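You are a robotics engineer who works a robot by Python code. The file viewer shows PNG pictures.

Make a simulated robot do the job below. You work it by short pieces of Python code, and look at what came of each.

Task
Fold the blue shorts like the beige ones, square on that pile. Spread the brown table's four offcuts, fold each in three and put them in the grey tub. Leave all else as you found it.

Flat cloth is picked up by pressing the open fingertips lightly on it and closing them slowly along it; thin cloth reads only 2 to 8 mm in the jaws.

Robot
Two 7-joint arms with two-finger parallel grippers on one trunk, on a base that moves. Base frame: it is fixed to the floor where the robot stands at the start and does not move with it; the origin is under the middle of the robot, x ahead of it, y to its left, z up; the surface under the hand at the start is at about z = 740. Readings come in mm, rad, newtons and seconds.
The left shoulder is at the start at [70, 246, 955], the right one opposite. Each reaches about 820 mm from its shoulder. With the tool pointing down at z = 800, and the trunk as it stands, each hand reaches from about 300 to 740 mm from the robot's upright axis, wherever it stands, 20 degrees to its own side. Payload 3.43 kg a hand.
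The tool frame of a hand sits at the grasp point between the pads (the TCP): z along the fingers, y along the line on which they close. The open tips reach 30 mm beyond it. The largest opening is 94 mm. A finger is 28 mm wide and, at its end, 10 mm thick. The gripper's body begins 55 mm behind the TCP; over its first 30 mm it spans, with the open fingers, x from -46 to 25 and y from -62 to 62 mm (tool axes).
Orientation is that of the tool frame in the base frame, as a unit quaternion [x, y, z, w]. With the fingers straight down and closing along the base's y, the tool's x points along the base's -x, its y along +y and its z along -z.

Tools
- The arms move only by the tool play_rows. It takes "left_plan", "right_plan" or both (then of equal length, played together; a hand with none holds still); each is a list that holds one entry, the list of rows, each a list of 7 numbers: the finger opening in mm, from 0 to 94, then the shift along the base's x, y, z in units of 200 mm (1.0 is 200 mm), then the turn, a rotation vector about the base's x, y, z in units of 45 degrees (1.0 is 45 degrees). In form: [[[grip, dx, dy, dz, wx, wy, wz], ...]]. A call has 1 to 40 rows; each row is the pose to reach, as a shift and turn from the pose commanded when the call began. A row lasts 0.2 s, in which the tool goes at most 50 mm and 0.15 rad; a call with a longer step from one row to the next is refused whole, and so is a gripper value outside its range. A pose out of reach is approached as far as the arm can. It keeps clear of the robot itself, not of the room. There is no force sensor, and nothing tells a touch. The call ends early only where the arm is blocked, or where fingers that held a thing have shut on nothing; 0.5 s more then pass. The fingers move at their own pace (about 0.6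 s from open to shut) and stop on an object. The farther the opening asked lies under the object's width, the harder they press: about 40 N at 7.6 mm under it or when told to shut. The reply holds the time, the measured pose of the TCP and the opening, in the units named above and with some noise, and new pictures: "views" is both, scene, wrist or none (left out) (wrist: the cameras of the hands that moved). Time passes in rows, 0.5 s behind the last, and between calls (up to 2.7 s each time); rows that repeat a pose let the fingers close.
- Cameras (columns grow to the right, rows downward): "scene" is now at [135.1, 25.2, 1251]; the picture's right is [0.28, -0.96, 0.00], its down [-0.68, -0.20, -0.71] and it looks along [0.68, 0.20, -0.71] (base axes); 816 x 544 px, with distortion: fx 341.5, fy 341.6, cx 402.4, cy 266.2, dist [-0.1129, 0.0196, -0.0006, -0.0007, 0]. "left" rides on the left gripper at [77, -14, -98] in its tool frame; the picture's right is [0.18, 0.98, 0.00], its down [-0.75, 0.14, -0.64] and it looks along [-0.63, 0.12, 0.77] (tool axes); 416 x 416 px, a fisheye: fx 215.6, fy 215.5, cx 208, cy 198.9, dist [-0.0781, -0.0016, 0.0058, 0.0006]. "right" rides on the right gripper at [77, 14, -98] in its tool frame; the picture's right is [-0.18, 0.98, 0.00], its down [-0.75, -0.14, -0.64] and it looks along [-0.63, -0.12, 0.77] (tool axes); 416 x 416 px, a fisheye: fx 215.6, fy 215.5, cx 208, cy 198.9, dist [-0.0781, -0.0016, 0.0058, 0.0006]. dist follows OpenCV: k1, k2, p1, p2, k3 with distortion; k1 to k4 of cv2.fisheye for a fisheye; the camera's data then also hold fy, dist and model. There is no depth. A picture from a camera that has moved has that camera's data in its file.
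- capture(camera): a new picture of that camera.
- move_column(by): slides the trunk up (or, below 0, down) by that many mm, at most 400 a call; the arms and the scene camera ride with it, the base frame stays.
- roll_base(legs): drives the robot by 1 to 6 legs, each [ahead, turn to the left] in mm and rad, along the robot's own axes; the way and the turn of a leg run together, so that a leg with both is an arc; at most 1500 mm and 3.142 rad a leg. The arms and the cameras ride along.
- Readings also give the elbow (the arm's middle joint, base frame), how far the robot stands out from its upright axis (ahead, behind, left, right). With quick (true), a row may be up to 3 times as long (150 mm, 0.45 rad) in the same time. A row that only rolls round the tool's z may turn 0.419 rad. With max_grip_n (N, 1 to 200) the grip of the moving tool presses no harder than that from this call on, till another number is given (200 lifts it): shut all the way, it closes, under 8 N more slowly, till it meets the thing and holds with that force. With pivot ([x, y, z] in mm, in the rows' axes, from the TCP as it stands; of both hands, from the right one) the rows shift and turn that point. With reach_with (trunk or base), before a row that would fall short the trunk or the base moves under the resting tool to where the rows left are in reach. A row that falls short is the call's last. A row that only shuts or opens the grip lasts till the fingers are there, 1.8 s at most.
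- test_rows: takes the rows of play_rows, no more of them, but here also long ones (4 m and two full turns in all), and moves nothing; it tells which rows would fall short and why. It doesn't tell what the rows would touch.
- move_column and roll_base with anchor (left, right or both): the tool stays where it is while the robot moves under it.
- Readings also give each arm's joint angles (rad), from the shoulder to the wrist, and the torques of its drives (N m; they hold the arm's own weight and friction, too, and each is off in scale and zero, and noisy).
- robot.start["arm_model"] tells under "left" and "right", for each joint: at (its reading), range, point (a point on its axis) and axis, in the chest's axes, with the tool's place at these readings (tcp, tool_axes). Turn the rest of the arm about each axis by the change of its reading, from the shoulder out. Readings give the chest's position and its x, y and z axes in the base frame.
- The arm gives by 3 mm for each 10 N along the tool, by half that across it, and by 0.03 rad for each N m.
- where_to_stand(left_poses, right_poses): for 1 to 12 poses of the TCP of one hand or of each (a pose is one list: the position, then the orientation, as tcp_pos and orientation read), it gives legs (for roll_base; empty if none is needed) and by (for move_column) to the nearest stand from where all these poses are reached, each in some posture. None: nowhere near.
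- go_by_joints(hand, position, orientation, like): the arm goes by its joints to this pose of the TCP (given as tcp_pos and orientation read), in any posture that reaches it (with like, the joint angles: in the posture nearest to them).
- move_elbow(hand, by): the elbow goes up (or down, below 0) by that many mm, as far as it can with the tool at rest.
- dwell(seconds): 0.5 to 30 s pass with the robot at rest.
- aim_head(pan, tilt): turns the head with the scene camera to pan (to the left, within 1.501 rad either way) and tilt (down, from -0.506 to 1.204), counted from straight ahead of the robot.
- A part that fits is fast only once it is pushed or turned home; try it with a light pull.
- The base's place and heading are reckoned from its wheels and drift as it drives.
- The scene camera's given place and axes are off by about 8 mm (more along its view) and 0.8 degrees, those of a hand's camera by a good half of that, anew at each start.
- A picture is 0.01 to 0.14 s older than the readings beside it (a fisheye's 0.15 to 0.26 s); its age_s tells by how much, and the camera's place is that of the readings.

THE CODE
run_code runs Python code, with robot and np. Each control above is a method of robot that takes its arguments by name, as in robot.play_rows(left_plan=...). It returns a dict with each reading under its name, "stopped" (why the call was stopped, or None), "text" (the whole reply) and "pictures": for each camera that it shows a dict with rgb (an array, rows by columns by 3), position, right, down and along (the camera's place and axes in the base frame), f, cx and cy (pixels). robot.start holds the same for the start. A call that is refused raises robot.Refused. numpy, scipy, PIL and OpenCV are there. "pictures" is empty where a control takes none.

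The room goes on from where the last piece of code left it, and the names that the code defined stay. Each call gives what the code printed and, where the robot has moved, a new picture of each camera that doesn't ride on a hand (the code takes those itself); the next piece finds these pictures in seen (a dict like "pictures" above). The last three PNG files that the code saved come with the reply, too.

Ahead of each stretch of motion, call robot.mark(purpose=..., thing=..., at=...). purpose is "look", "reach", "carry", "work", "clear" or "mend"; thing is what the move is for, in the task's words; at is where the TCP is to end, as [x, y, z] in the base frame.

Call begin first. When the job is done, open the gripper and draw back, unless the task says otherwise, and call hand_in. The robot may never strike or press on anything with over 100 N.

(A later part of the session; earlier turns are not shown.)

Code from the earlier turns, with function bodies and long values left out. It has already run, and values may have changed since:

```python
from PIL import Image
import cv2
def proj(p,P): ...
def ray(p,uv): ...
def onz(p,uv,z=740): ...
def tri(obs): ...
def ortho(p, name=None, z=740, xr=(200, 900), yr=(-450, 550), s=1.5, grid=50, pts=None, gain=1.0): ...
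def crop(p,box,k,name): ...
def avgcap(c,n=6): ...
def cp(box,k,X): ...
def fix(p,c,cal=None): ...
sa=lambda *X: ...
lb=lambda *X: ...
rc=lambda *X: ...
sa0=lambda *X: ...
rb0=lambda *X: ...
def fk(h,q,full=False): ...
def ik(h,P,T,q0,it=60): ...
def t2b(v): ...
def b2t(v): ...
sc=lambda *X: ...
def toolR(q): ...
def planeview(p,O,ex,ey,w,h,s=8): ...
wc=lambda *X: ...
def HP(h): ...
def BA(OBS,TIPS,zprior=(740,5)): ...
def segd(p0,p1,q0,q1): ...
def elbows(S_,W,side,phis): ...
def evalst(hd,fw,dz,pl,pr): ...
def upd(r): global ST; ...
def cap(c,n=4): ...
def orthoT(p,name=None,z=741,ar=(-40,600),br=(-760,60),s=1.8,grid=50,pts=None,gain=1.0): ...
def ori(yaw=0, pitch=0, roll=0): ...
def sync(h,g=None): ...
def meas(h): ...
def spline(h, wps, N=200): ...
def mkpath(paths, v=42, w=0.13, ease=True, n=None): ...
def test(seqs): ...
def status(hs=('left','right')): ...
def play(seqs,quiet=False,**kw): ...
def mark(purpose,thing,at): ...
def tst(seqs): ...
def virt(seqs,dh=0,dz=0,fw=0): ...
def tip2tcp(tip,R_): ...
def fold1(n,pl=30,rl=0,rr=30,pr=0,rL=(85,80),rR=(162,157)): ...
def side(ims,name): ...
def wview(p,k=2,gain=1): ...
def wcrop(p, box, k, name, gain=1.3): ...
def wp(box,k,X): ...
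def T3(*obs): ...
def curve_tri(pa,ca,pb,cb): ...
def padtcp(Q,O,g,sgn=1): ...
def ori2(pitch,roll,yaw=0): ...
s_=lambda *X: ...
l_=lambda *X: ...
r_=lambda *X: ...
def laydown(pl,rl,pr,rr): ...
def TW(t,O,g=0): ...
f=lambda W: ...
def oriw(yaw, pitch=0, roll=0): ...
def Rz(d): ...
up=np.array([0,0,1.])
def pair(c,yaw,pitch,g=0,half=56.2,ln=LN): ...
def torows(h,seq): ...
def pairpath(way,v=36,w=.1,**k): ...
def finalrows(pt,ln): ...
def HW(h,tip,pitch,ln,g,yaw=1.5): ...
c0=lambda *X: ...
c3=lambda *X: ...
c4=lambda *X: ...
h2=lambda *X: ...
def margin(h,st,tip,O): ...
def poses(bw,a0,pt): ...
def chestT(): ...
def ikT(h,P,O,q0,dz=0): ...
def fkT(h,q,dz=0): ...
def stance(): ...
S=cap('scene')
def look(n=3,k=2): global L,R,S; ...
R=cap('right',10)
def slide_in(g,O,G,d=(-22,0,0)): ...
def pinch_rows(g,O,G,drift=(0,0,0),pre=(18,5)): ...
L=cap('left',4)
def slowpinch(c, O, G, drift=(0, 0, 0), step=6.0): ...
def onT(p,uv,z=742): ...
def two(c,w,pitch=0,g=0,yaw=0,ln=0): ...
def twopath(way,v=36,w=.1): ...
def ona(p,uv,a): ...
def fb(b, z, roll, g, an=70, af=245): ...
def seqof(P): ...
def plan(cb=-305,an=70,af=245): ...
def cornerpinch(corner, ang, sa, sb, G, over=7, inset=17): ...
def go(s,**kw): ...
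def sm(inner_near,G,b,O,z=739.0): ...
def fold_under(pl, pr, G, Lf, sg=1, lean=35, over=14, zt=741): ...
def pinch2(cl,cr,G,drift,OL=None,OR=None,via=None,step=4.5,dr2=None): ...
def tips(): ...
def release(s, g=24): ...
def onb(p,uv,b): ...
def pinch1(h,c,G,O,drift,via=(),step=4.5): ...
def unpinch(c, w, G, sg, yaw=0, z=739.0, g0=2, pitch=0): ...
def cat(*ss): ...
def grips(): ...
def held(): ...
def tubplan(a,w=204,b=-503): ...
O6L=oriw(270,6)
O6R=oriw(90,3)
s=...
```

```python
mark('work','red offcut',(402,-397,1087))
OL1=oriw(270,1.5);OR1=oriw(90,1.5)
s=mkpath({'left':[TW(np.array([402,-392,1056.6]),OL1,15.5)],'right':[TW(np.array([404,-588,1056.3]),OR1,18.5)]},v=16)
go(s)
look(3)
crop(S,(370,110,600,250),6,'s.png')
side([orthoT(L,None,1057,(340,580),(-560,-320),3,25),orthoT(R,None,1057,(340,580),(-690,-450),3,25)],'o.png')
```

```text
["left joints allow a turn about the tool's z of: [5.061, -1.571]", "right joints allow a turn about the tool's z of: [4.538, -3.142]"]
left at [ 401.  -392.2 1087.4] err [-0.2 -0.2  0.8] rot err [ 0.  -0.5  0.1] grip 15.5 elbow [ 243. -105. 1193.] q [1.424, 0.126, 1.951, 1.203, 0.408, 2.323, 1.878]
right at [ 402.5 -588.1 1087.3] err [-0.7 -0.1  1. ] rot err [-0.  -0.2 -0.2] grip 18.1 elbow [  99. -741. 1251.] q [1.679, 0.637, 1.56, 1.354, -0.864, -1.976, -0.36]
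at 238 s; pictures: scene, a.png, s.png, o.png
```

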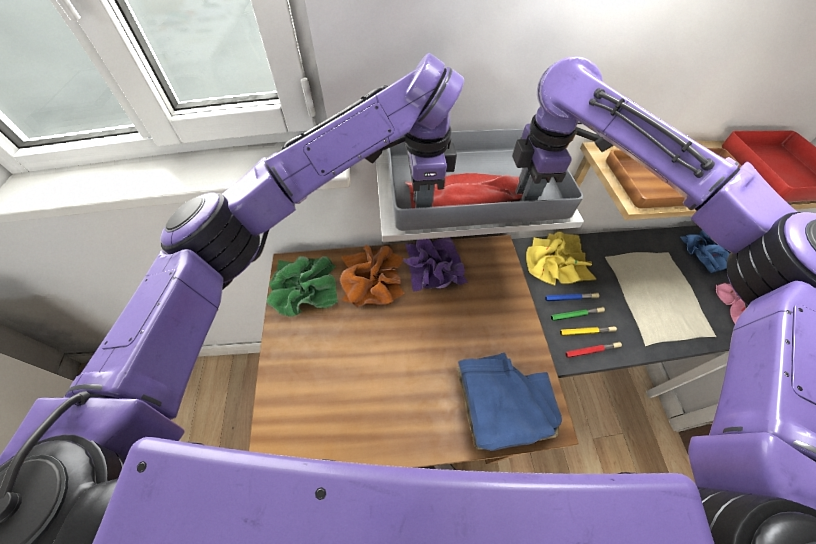

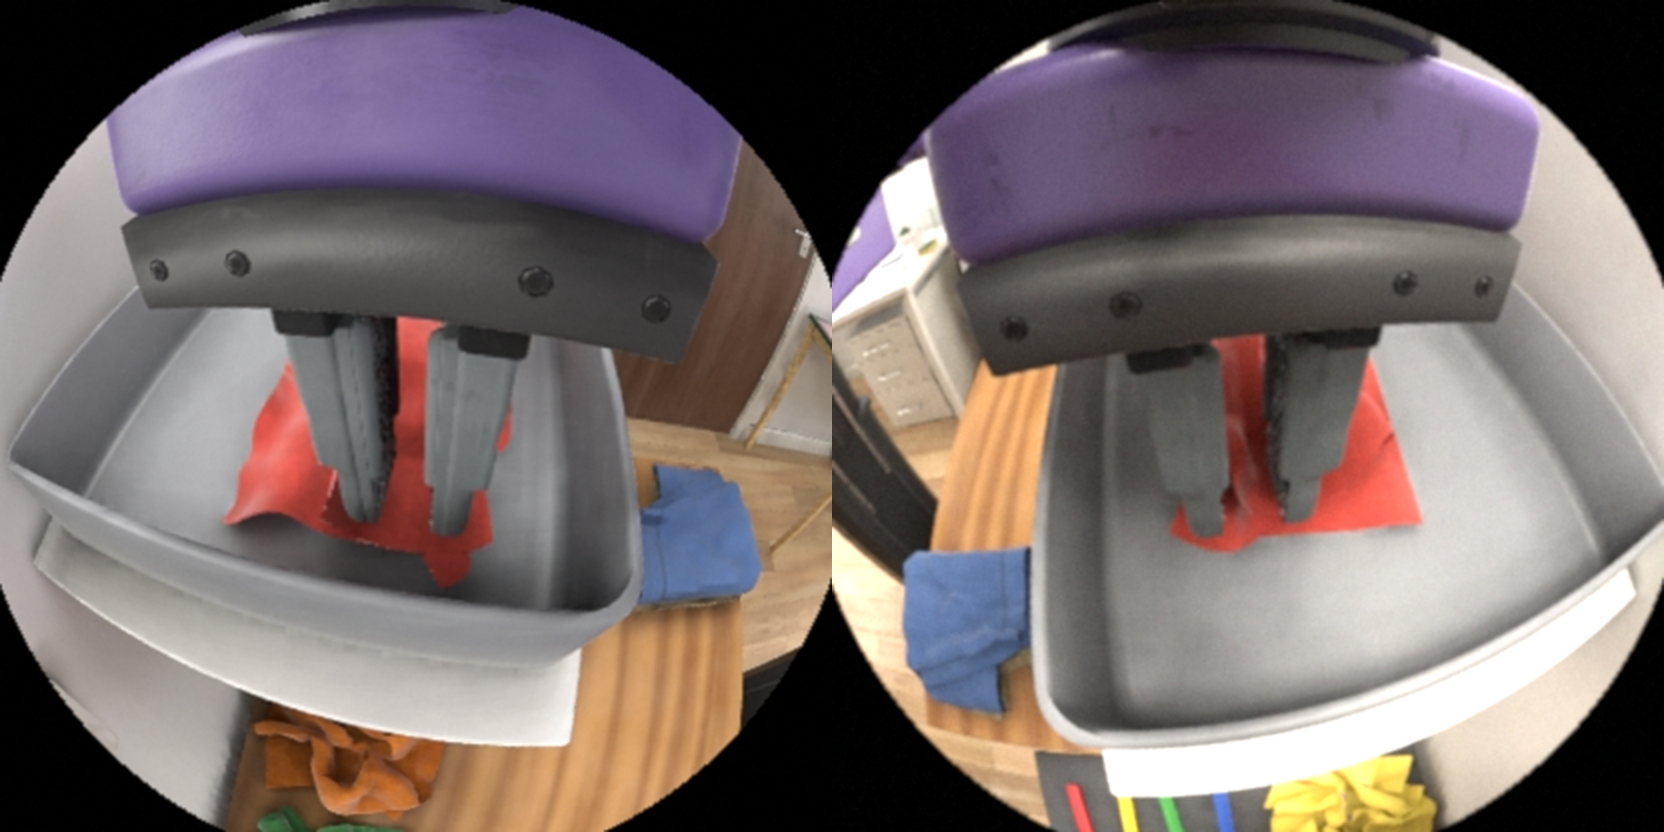

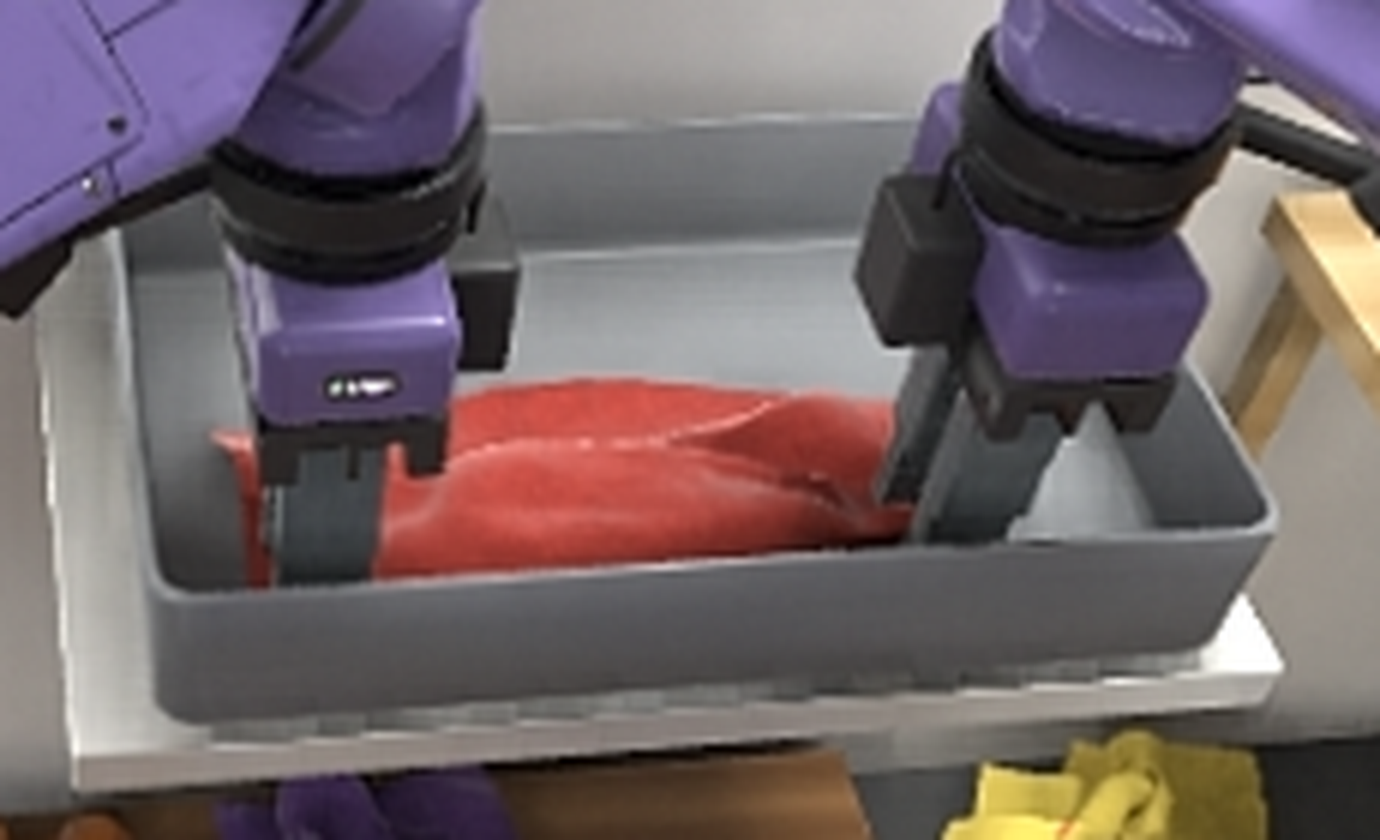

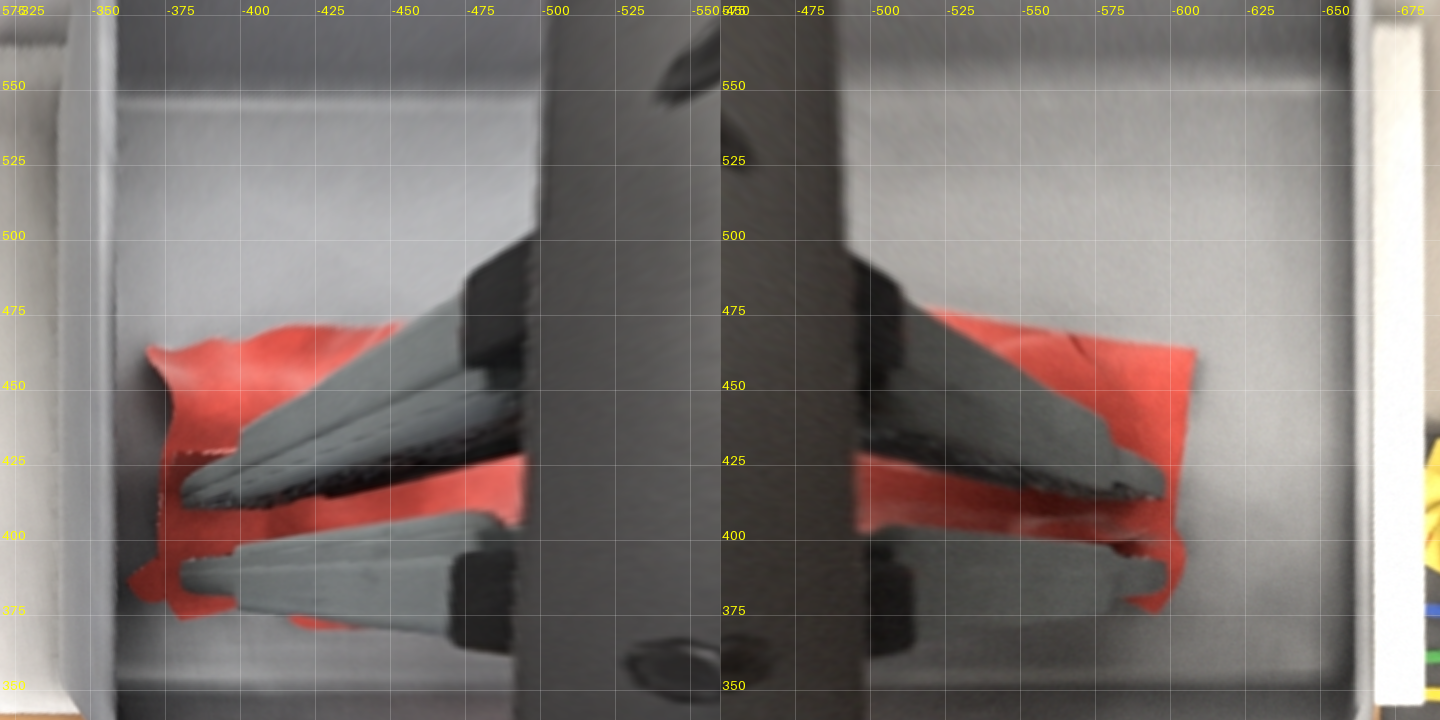

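```python
mark('work','red offcut',(419,-392,1087))
gl=np.linspace(15.5,50,8)[1:];gr=np.array([18.5,22,22,26,26,30,33.5])
s={'left':[TW(np.array([402+(g-15.5)/2,-392,1055.6]),OL1,g) for g in gl],'right':[TW(np.array([404+(g-18.5)/2,-588,1055.6+.05*(i%2)]),OR1,g) for i,g in enumerate(gr)]}
go(s)
look(3)
crop(S,(370,110,600,250),6,'s.png')
side([orthoT(L,None,1057,(340,580),(-560,-320),3,25),orthoT(R,None,1057,(340,580),(-690,-450),3,25)],'o.png')
```

```text
["left joints allow a turn about the tool's z of: [5.061, -1.745]", "right joints allow a turn about the tool's z of: [4.538, -2.967]"]
left at [ 416.9 -392.2 1087.4] err [-1.5 -0.2  1.8] rot err [-0.2  0.2  0.3] grip 47.7 elbow [ 242. -114. 1198.] q [1.44, 0.094, 1.953, 1.101, 0.421, 2.297, 1.834]
right at [ 409.7 -587.6 1087.4] err [-1.1  0.4  1.8] rot err [ 0.2  0.1 -0.2] grip 33.7 elbow [ 105. -733. 1252.] q [1.677, 0.606, 1.557, 1.302, -0.857, -1.979, -0.379]
at 240 s; pictures: scene, a.png, s.png, o.png
```

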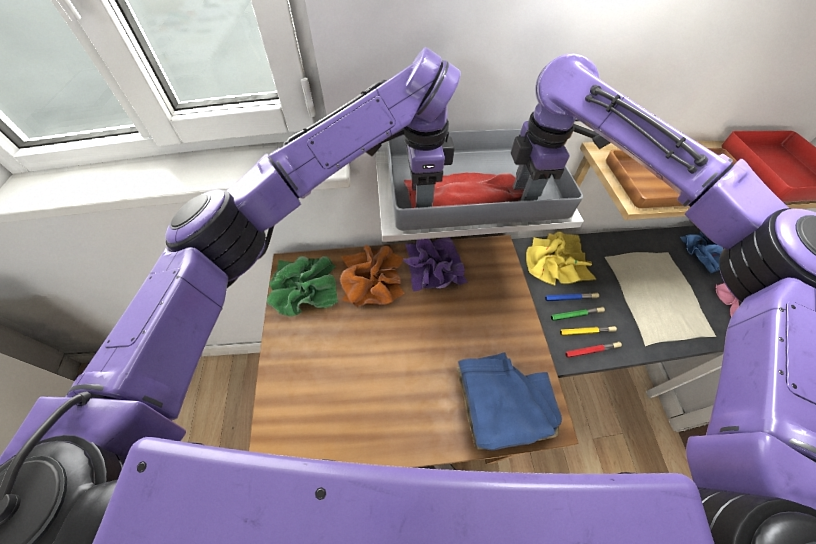

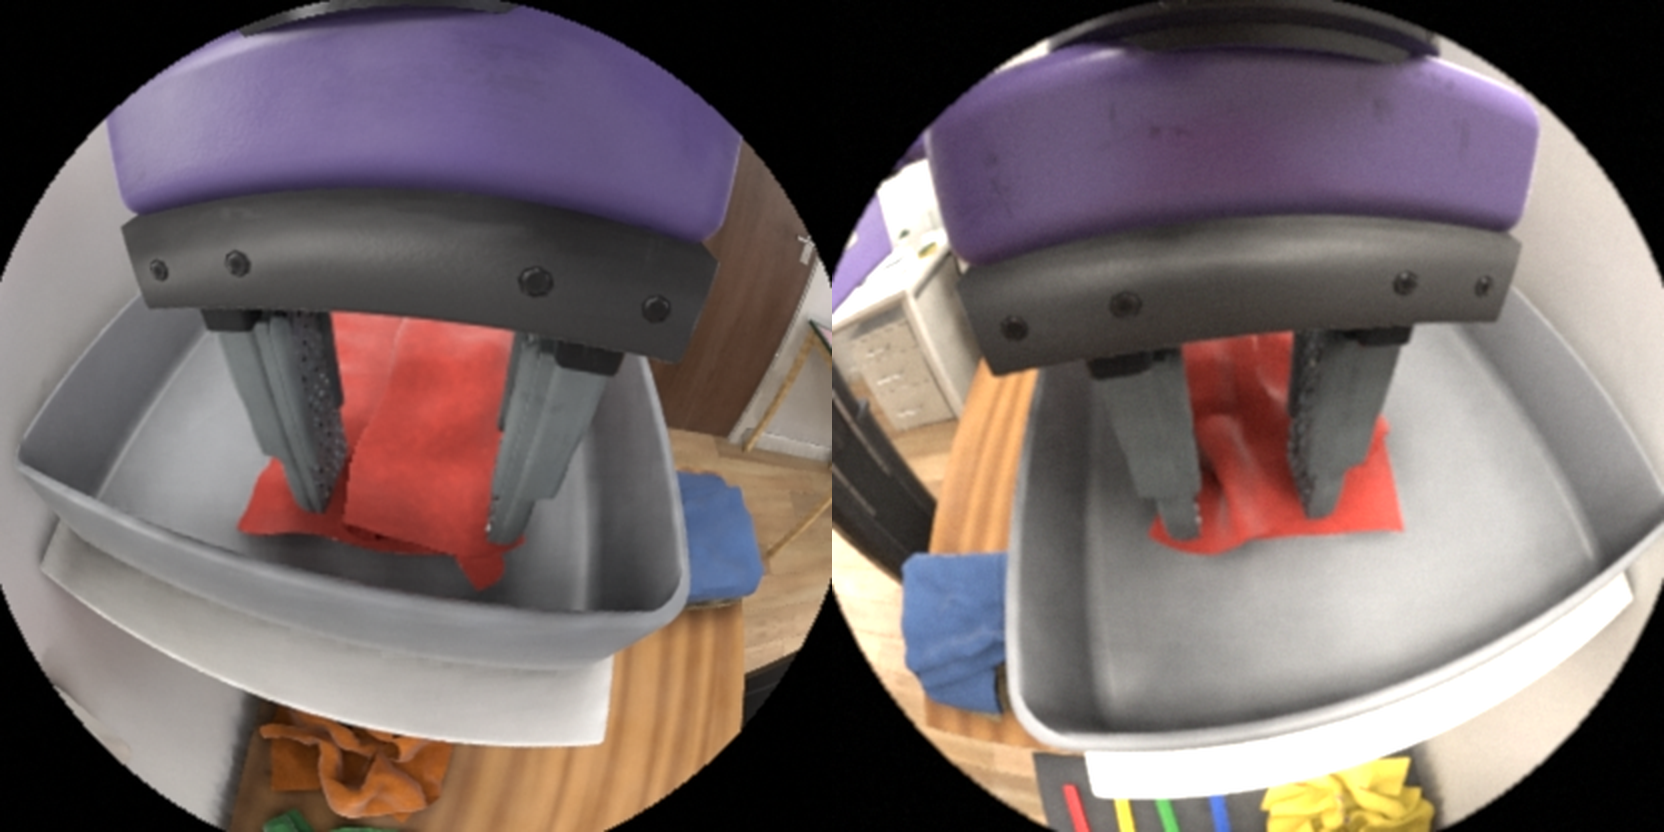

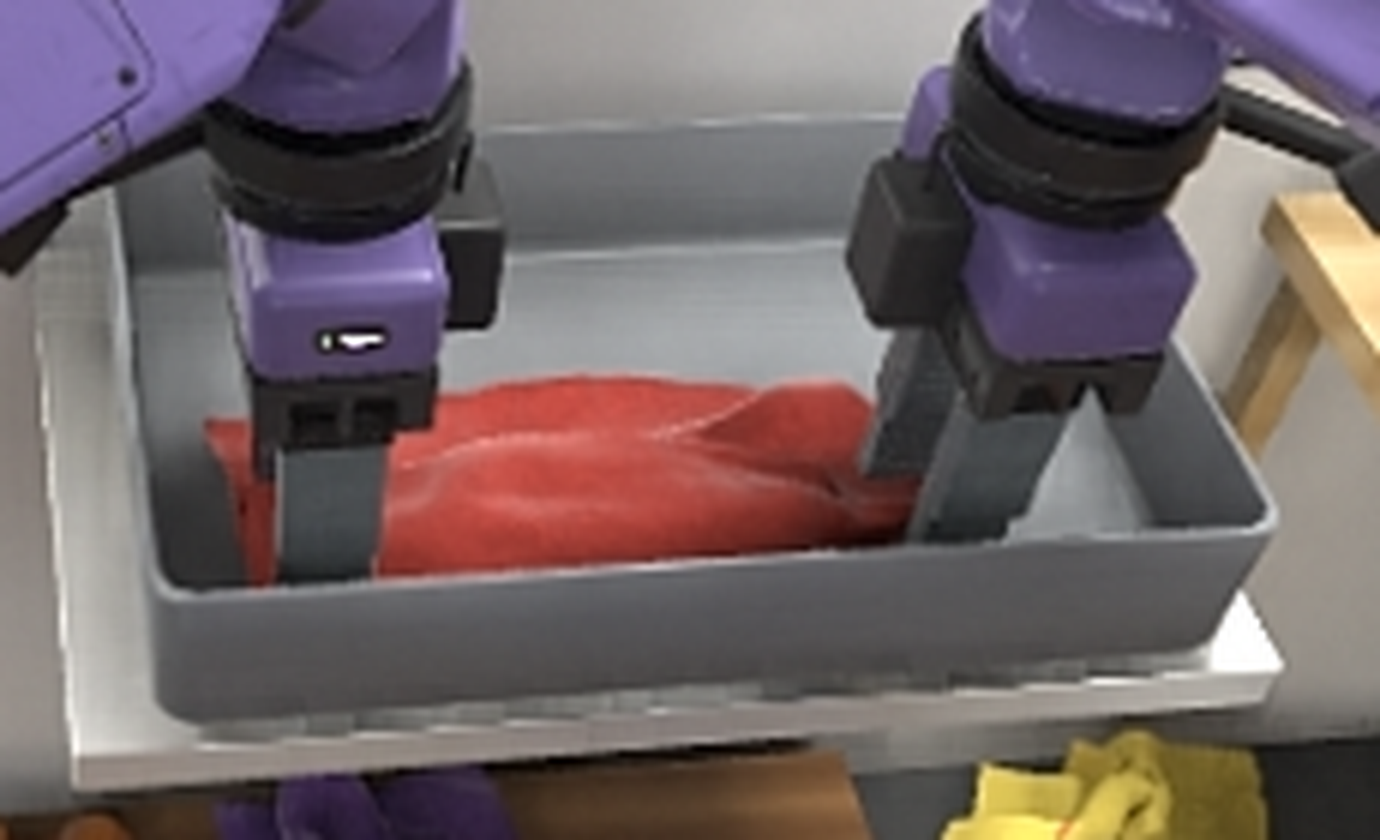

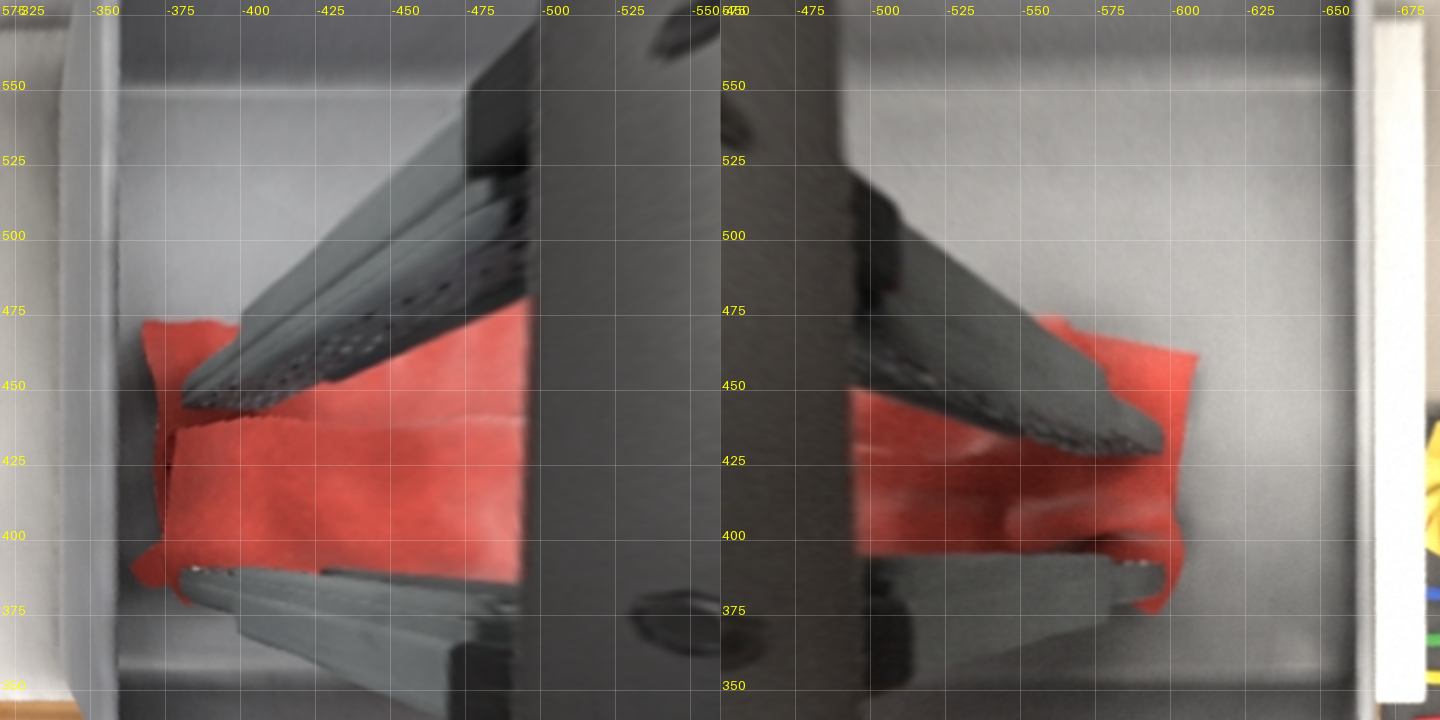

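```python
mark('clear','red offcut',(410,-392,1165))
s=mkpath({'left':[TW(np.array([419,-392,1085]),OL1,56),TW(np.array([410,-388,1140]),oriw(270,4),80)],'right':[TW(np.array([411,-588,1085]),OR1,40),TW(np.array([410,-596,1140]),oriw(90,4),80)]},v=30)
go(s)
look(3)
crop(S,(370,110,600,250),6,'s.png')
side([orthoT(L,None,1060,(340,520),(-640,-340),3,25),orthoT(R,None,1060,(340,520),(-640,-340),3,25)],'o.png')
```

```text
["left joints allow a turn about the tool's z of: [5.061, -1.571]", "right joints allow a turn about the tool's z of: [4.363, -3.142]"]
left at [ 407.1 -388.5 1170.3] err [-0.8 -0.5  0.4] rot err [0.2 0.1 0.3] grip 79.5 elbow [ 242. -111. 1249.] q [1.618, 0.108, 1.929, 1.126, 0.454, 2.431, 1.785]
right at [ 408.2 -596.7 1169.9] err [ 0.3 -0.7 -0. ] rot err [ 0.1  0.1 -0.4] grip 79.5 elbow [  99. -734. 1286.] q [1.808, 0.609, 1.595, 1.274, -0.726, -2.136, -0.312]
at 242 s; pictures: scene, a.png, s.png, o.png
```

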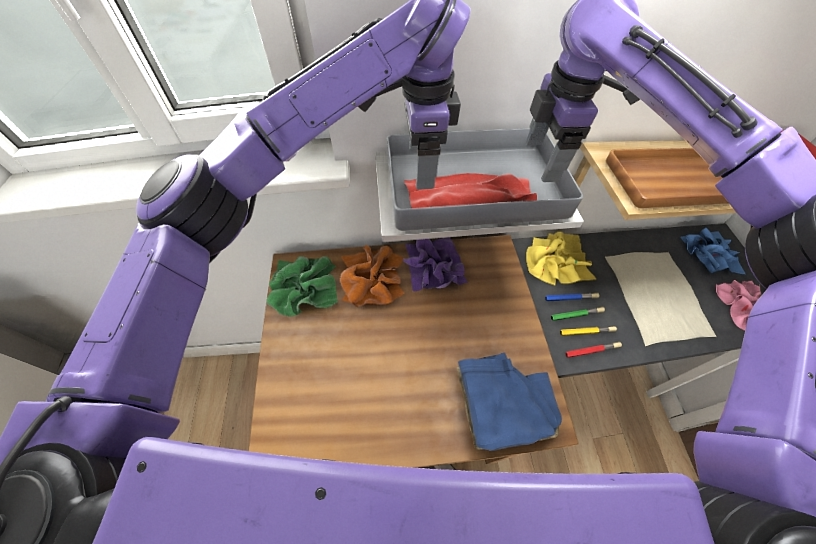

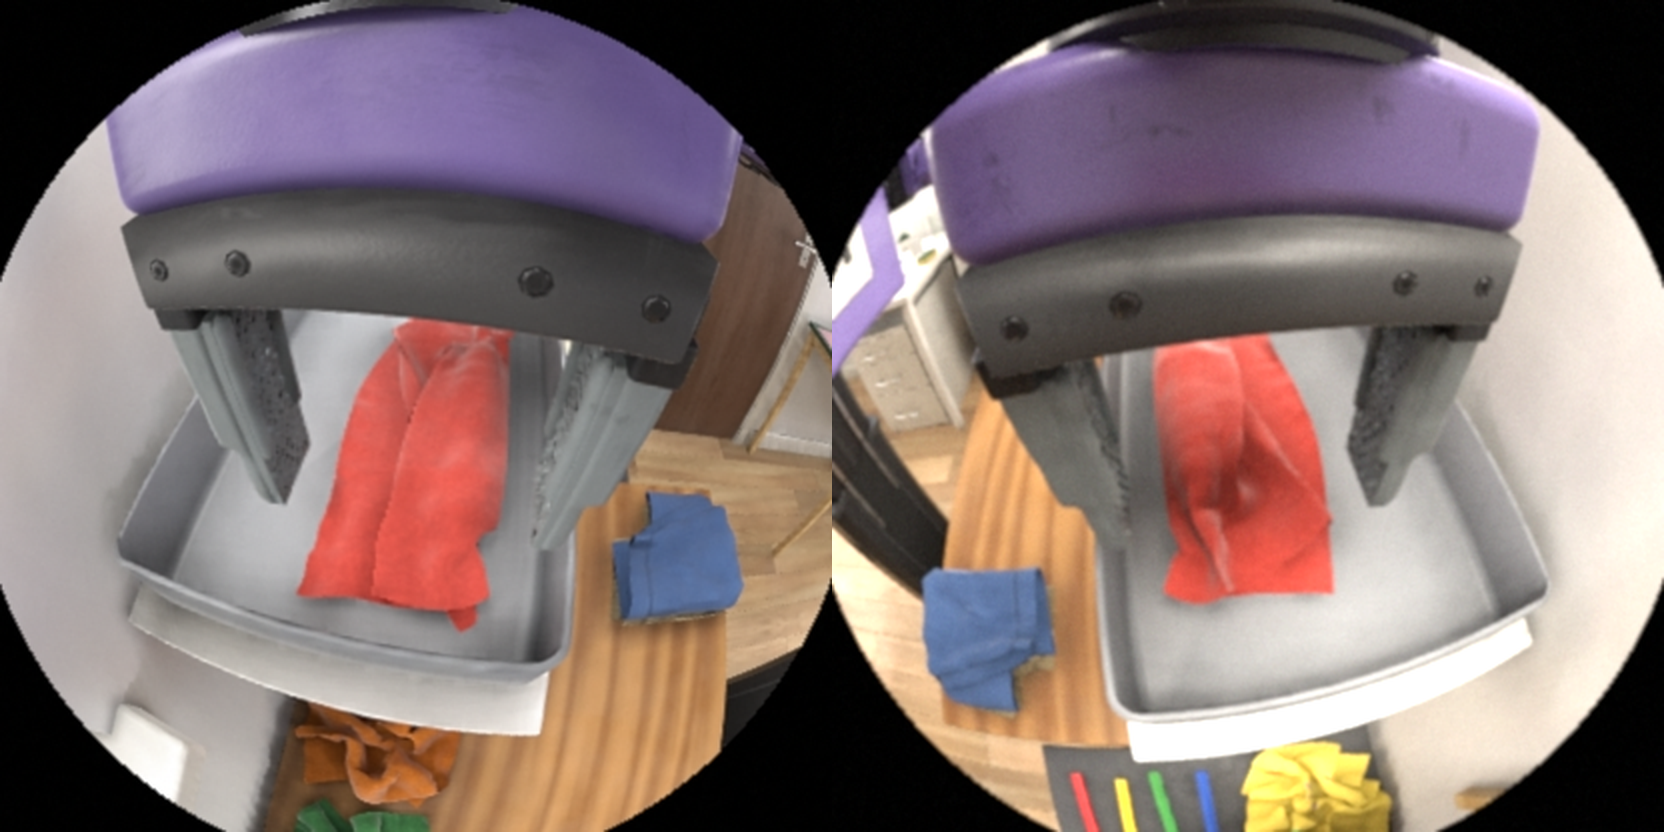

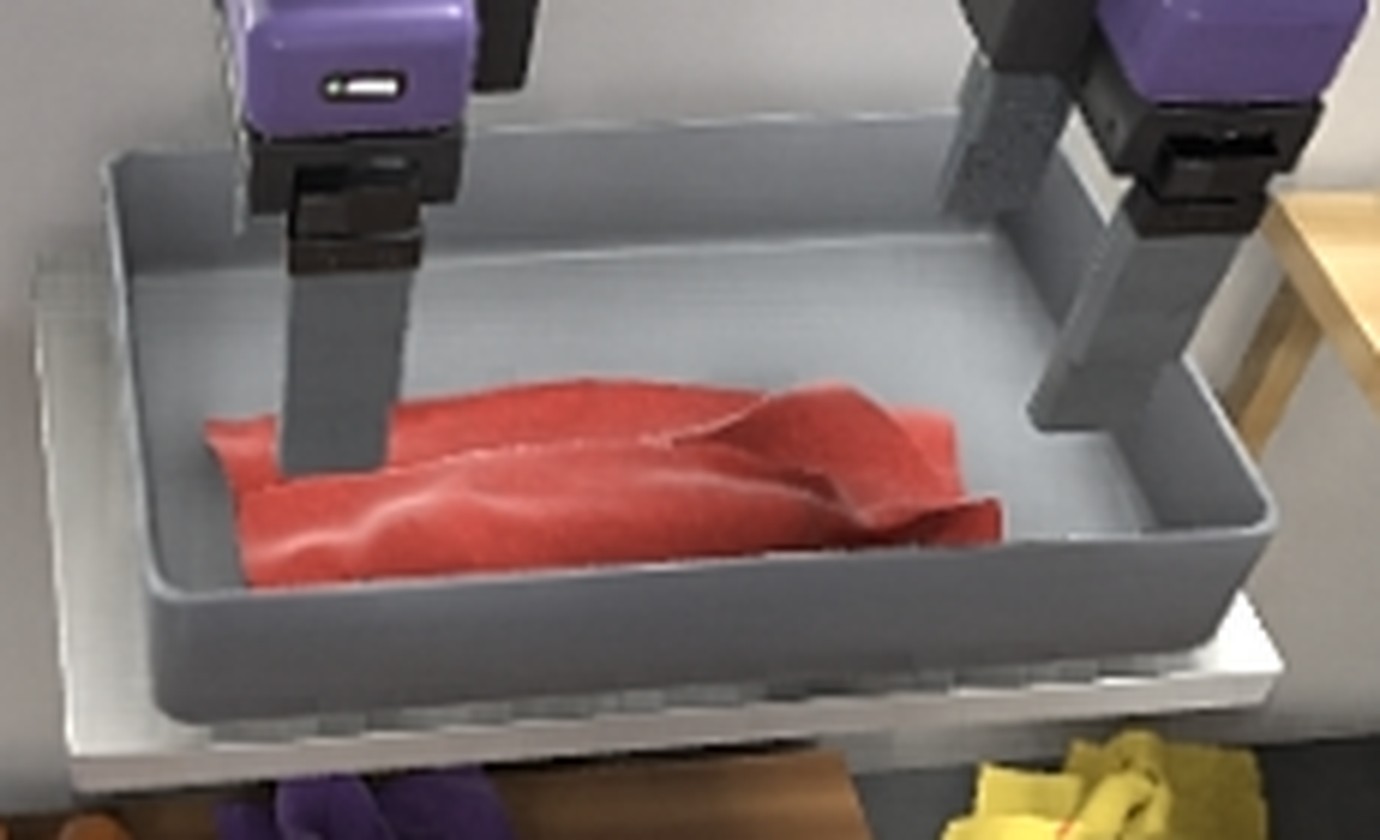

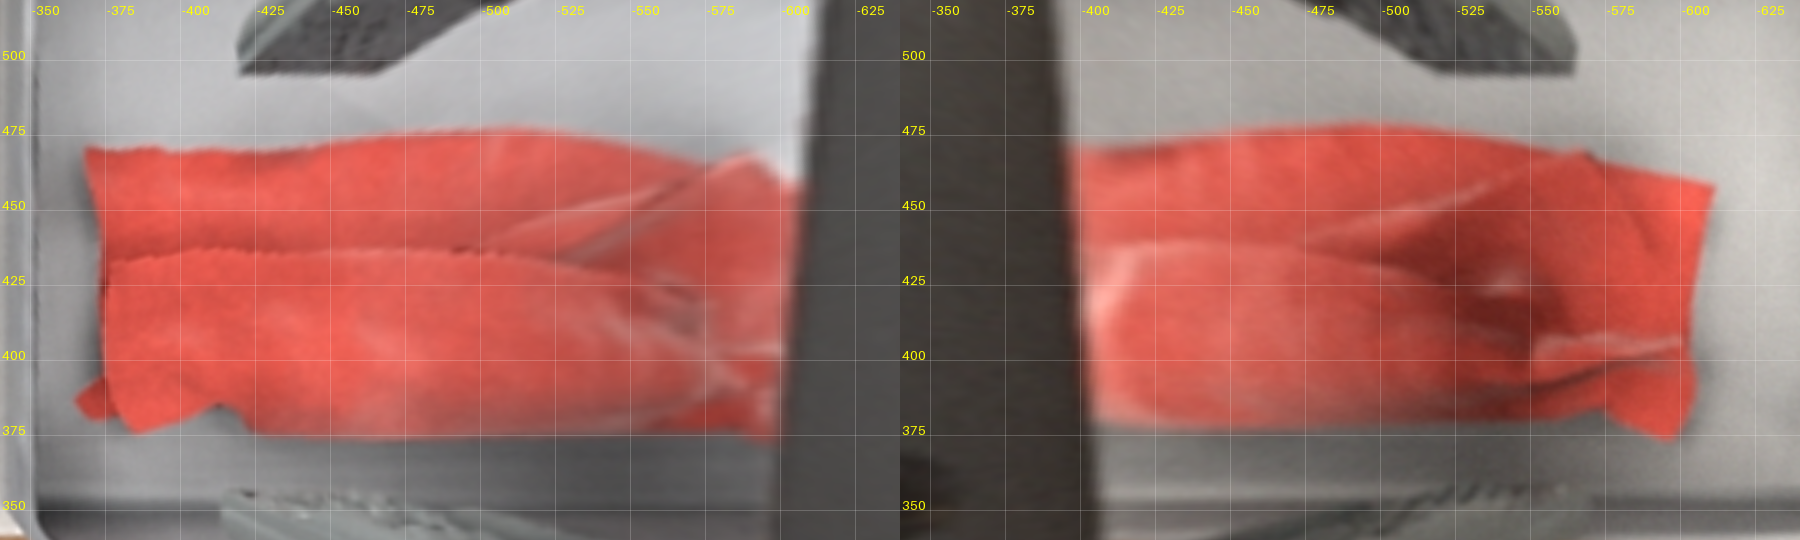

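```python
R=cap('right',8);L=cap('left',8);S=cap('scene',6)
def enh(im,lo=60,hi=255):
    x=np.asarray(im).astype(float); g=x[...,0]*.6+x[...,1]*.4
    cl=cv2.createCLAHE(4.0,(3,3)).apply(np.clip(g,0,255).astype(np.uint8))
    return Image.fromarray(np.clip(x*((cl+8)/(g+8))[...,None],0,255).astype(np.uint8))
enh(wcrop(R,(150,160,270,315),7,None,1.0)).save('a.png')
enh(wcrop(L,(140,150,270,325),6,None,1.0)).save('b.png')
enh(crop(S,(395,160,550,215),10,'s.png')).save('s.png')
```

```text
at 242 s; pictures: a.png, b.png, s.png
```

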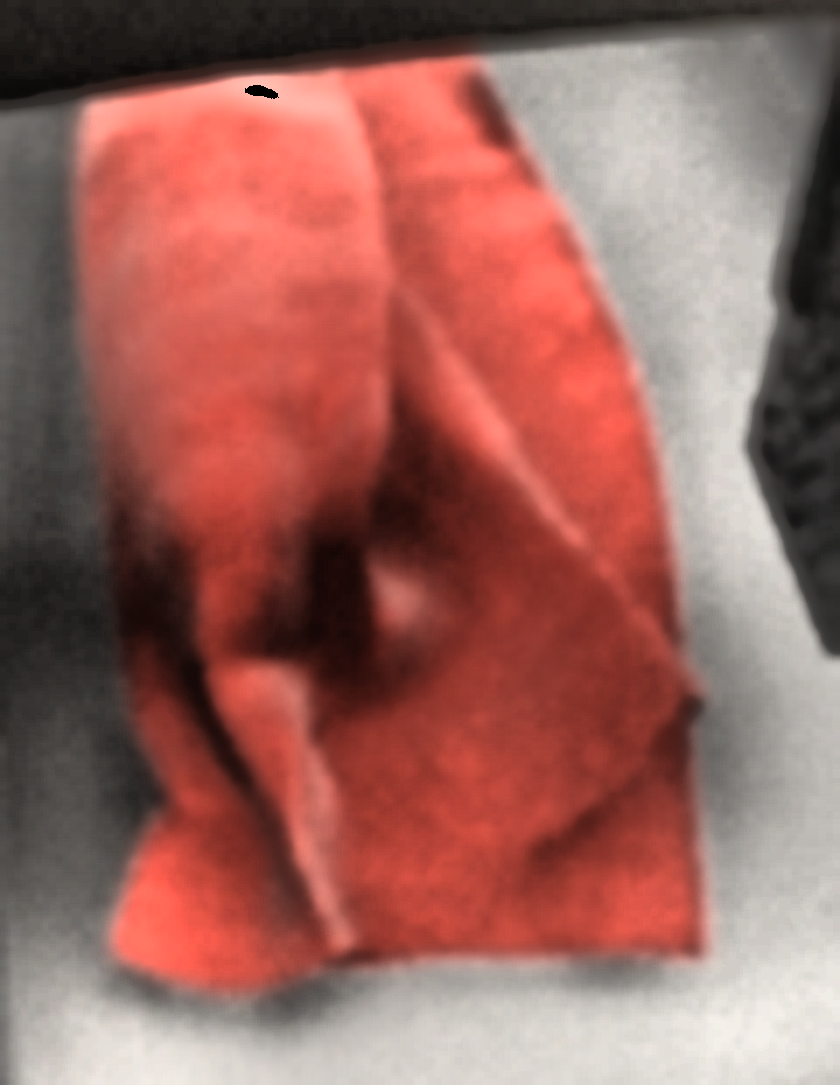

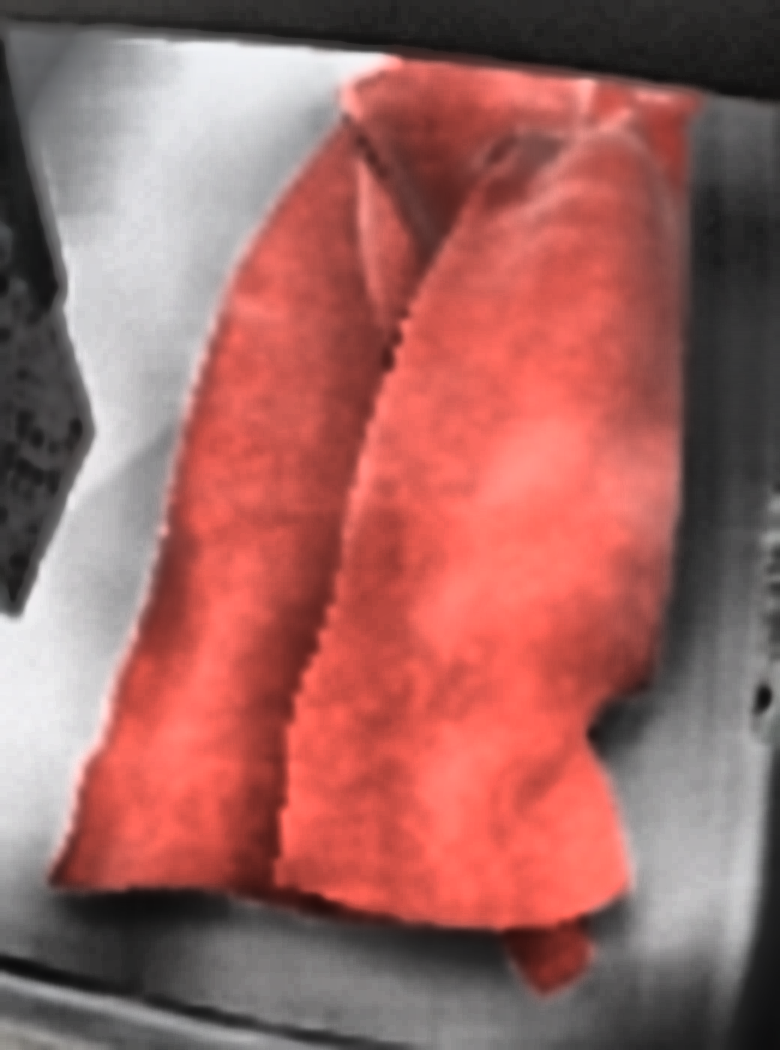

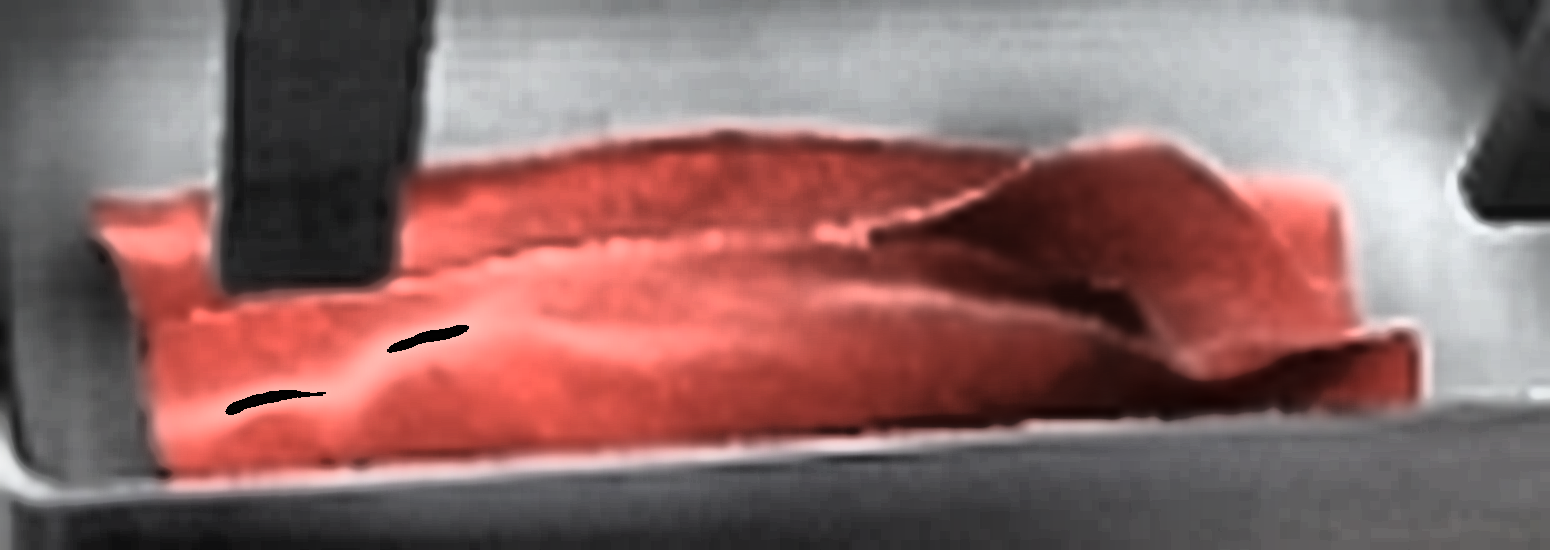

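```python
OLc=oriw(0);ORc=oriw(-10)
cl=np.array([456,-410,1053.5]);cr=np.array([451,-597.5,1053.5])
s=mkpath({'left':[TW(cl+[-8,0,50],oriw(-25,2),50),TW(cl+up*22,OLc,44)],'right':[TW(cr+[-6,0,50],oriw(15,2),12),TW(cr+up*22,ORc,0)]},v=30,w=.145)
print(tst(s))
# the way on to the table
def yz(c,w,p,g=0): 
    c=np.array(c,float);return TW(c+[0,w/2,0],oriw(0,p),g),TW(c-[0,w/2,0],oriw(0,p),g)
def ypath(way,v=36,w=.1):
    P=[yz(*x) for x in way]
    return mkpath({'left':[p[0] for p in P],'right':[p[1] for p in P]},v=v,w=w)
way=[((453,-490,1056),160,0),((450,-490,1130),160,6),((425,-490,1215),160,22),((350,-480,1225),160,30),((280,-440,1150),160,24),((262,-360,1040),160,14),((255,-305,985),160,8),((170,-305,860),160,0),((60,-305,742),160,0)]
P=[yz(*x) for x in way]
print(tst({'left':[p[0] for p in P],'right':[p[1] for p in P]}))
```

```text
every row is in reach
left hand would fall short: row 4, 5, 6, 7, 8, 9 (row 4: joint 6, 7 at its end (1 is at the shoulder); short by 52.0 mm and 0.087 rad; another posture of the arm reaches the last pose; with reach_with the robot looks for a place from which the rows are in reach)
at 242 s; pictures: scene
```

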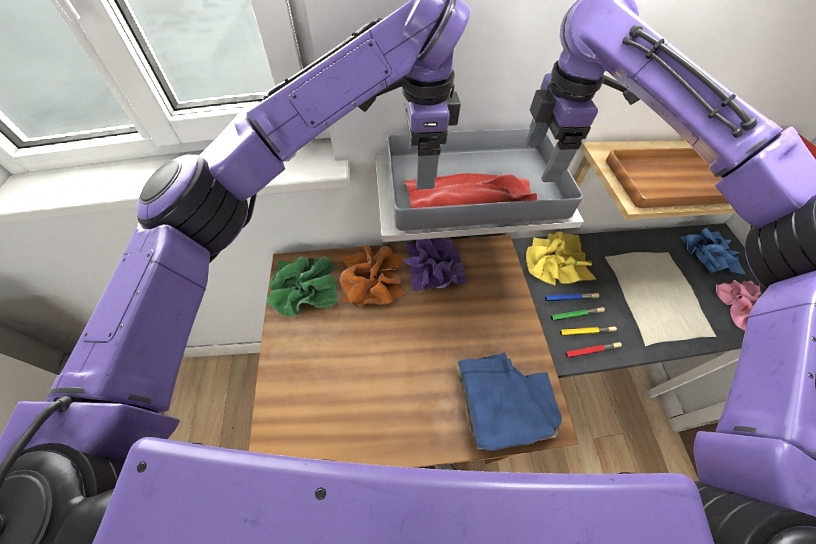

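```python
YL,YR=180,0
def yz(c,w,p,g=0): 
    c=np.array(c,float);return TW(c+[0,w/2,0],oriw(YL,p),g),TW(c-[0,w/2,0],oriw(YR,p),g)
P=[yz(*x) for x in way]
print(tst({'left':[TW(cl+up*22,oriw(180),44)]+[p[0] for p in P],'right':[TW(cr+up*22,ORc,0)]+[p[1] for p in P]}))
```

```text
every row is in reach
at 242 s; pictures: scene
```

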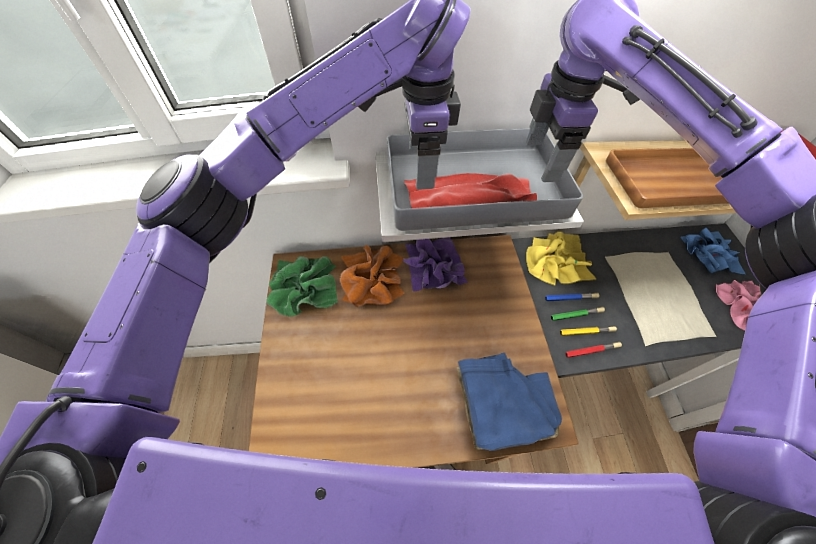

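```python
mark('mend','red offcut',(456,-410,1100))
OLc=oriw(180)
s=mkpath({'left':[TW(cl+[-8,0,46],oriw(200,2),50),TW(cl+up*16,OLc,44)],'right':[TW(cr+[-6,0,46],oriw(15,2),12),TW(cr+up*16,ORc,0)]},v=30,w=.145)
go(s)
look(3)
side([orthoT(L,None,1056,(340,520),(-560,-340),3,25),orthoT(R,None,1056,(340,520),(-680,-460),3,25)],'o.png')
```

```text
["left joints allow a turn about the tool's z of: [3.142, -2.967]", "right joints allow a turn about the tool's z of: [2.443, -4.538]"]
left at [ 455.5 -410.2 1099.6] err [-0.5 -0.2  0.1] rot err [-0.2 -0.1  0. ] grip 44.8 elbow [ 229. -165. 1247.] q [1.628, -0.077, 1.717, 0.677, 0.778, 2.103, 0.197]
right at [ 451.2 -597.5 1099. ] err [ 0.2  0.  -0.5] rot err [-0.   0.  -0.2] grip 0.0 elbow [ 128. -687. 1291.] q [1.843, 0.415, 1.244, 0.977, -0.654, -1.862, 1.124]
at 245 s; pictures: scene, a.png, o.png
```

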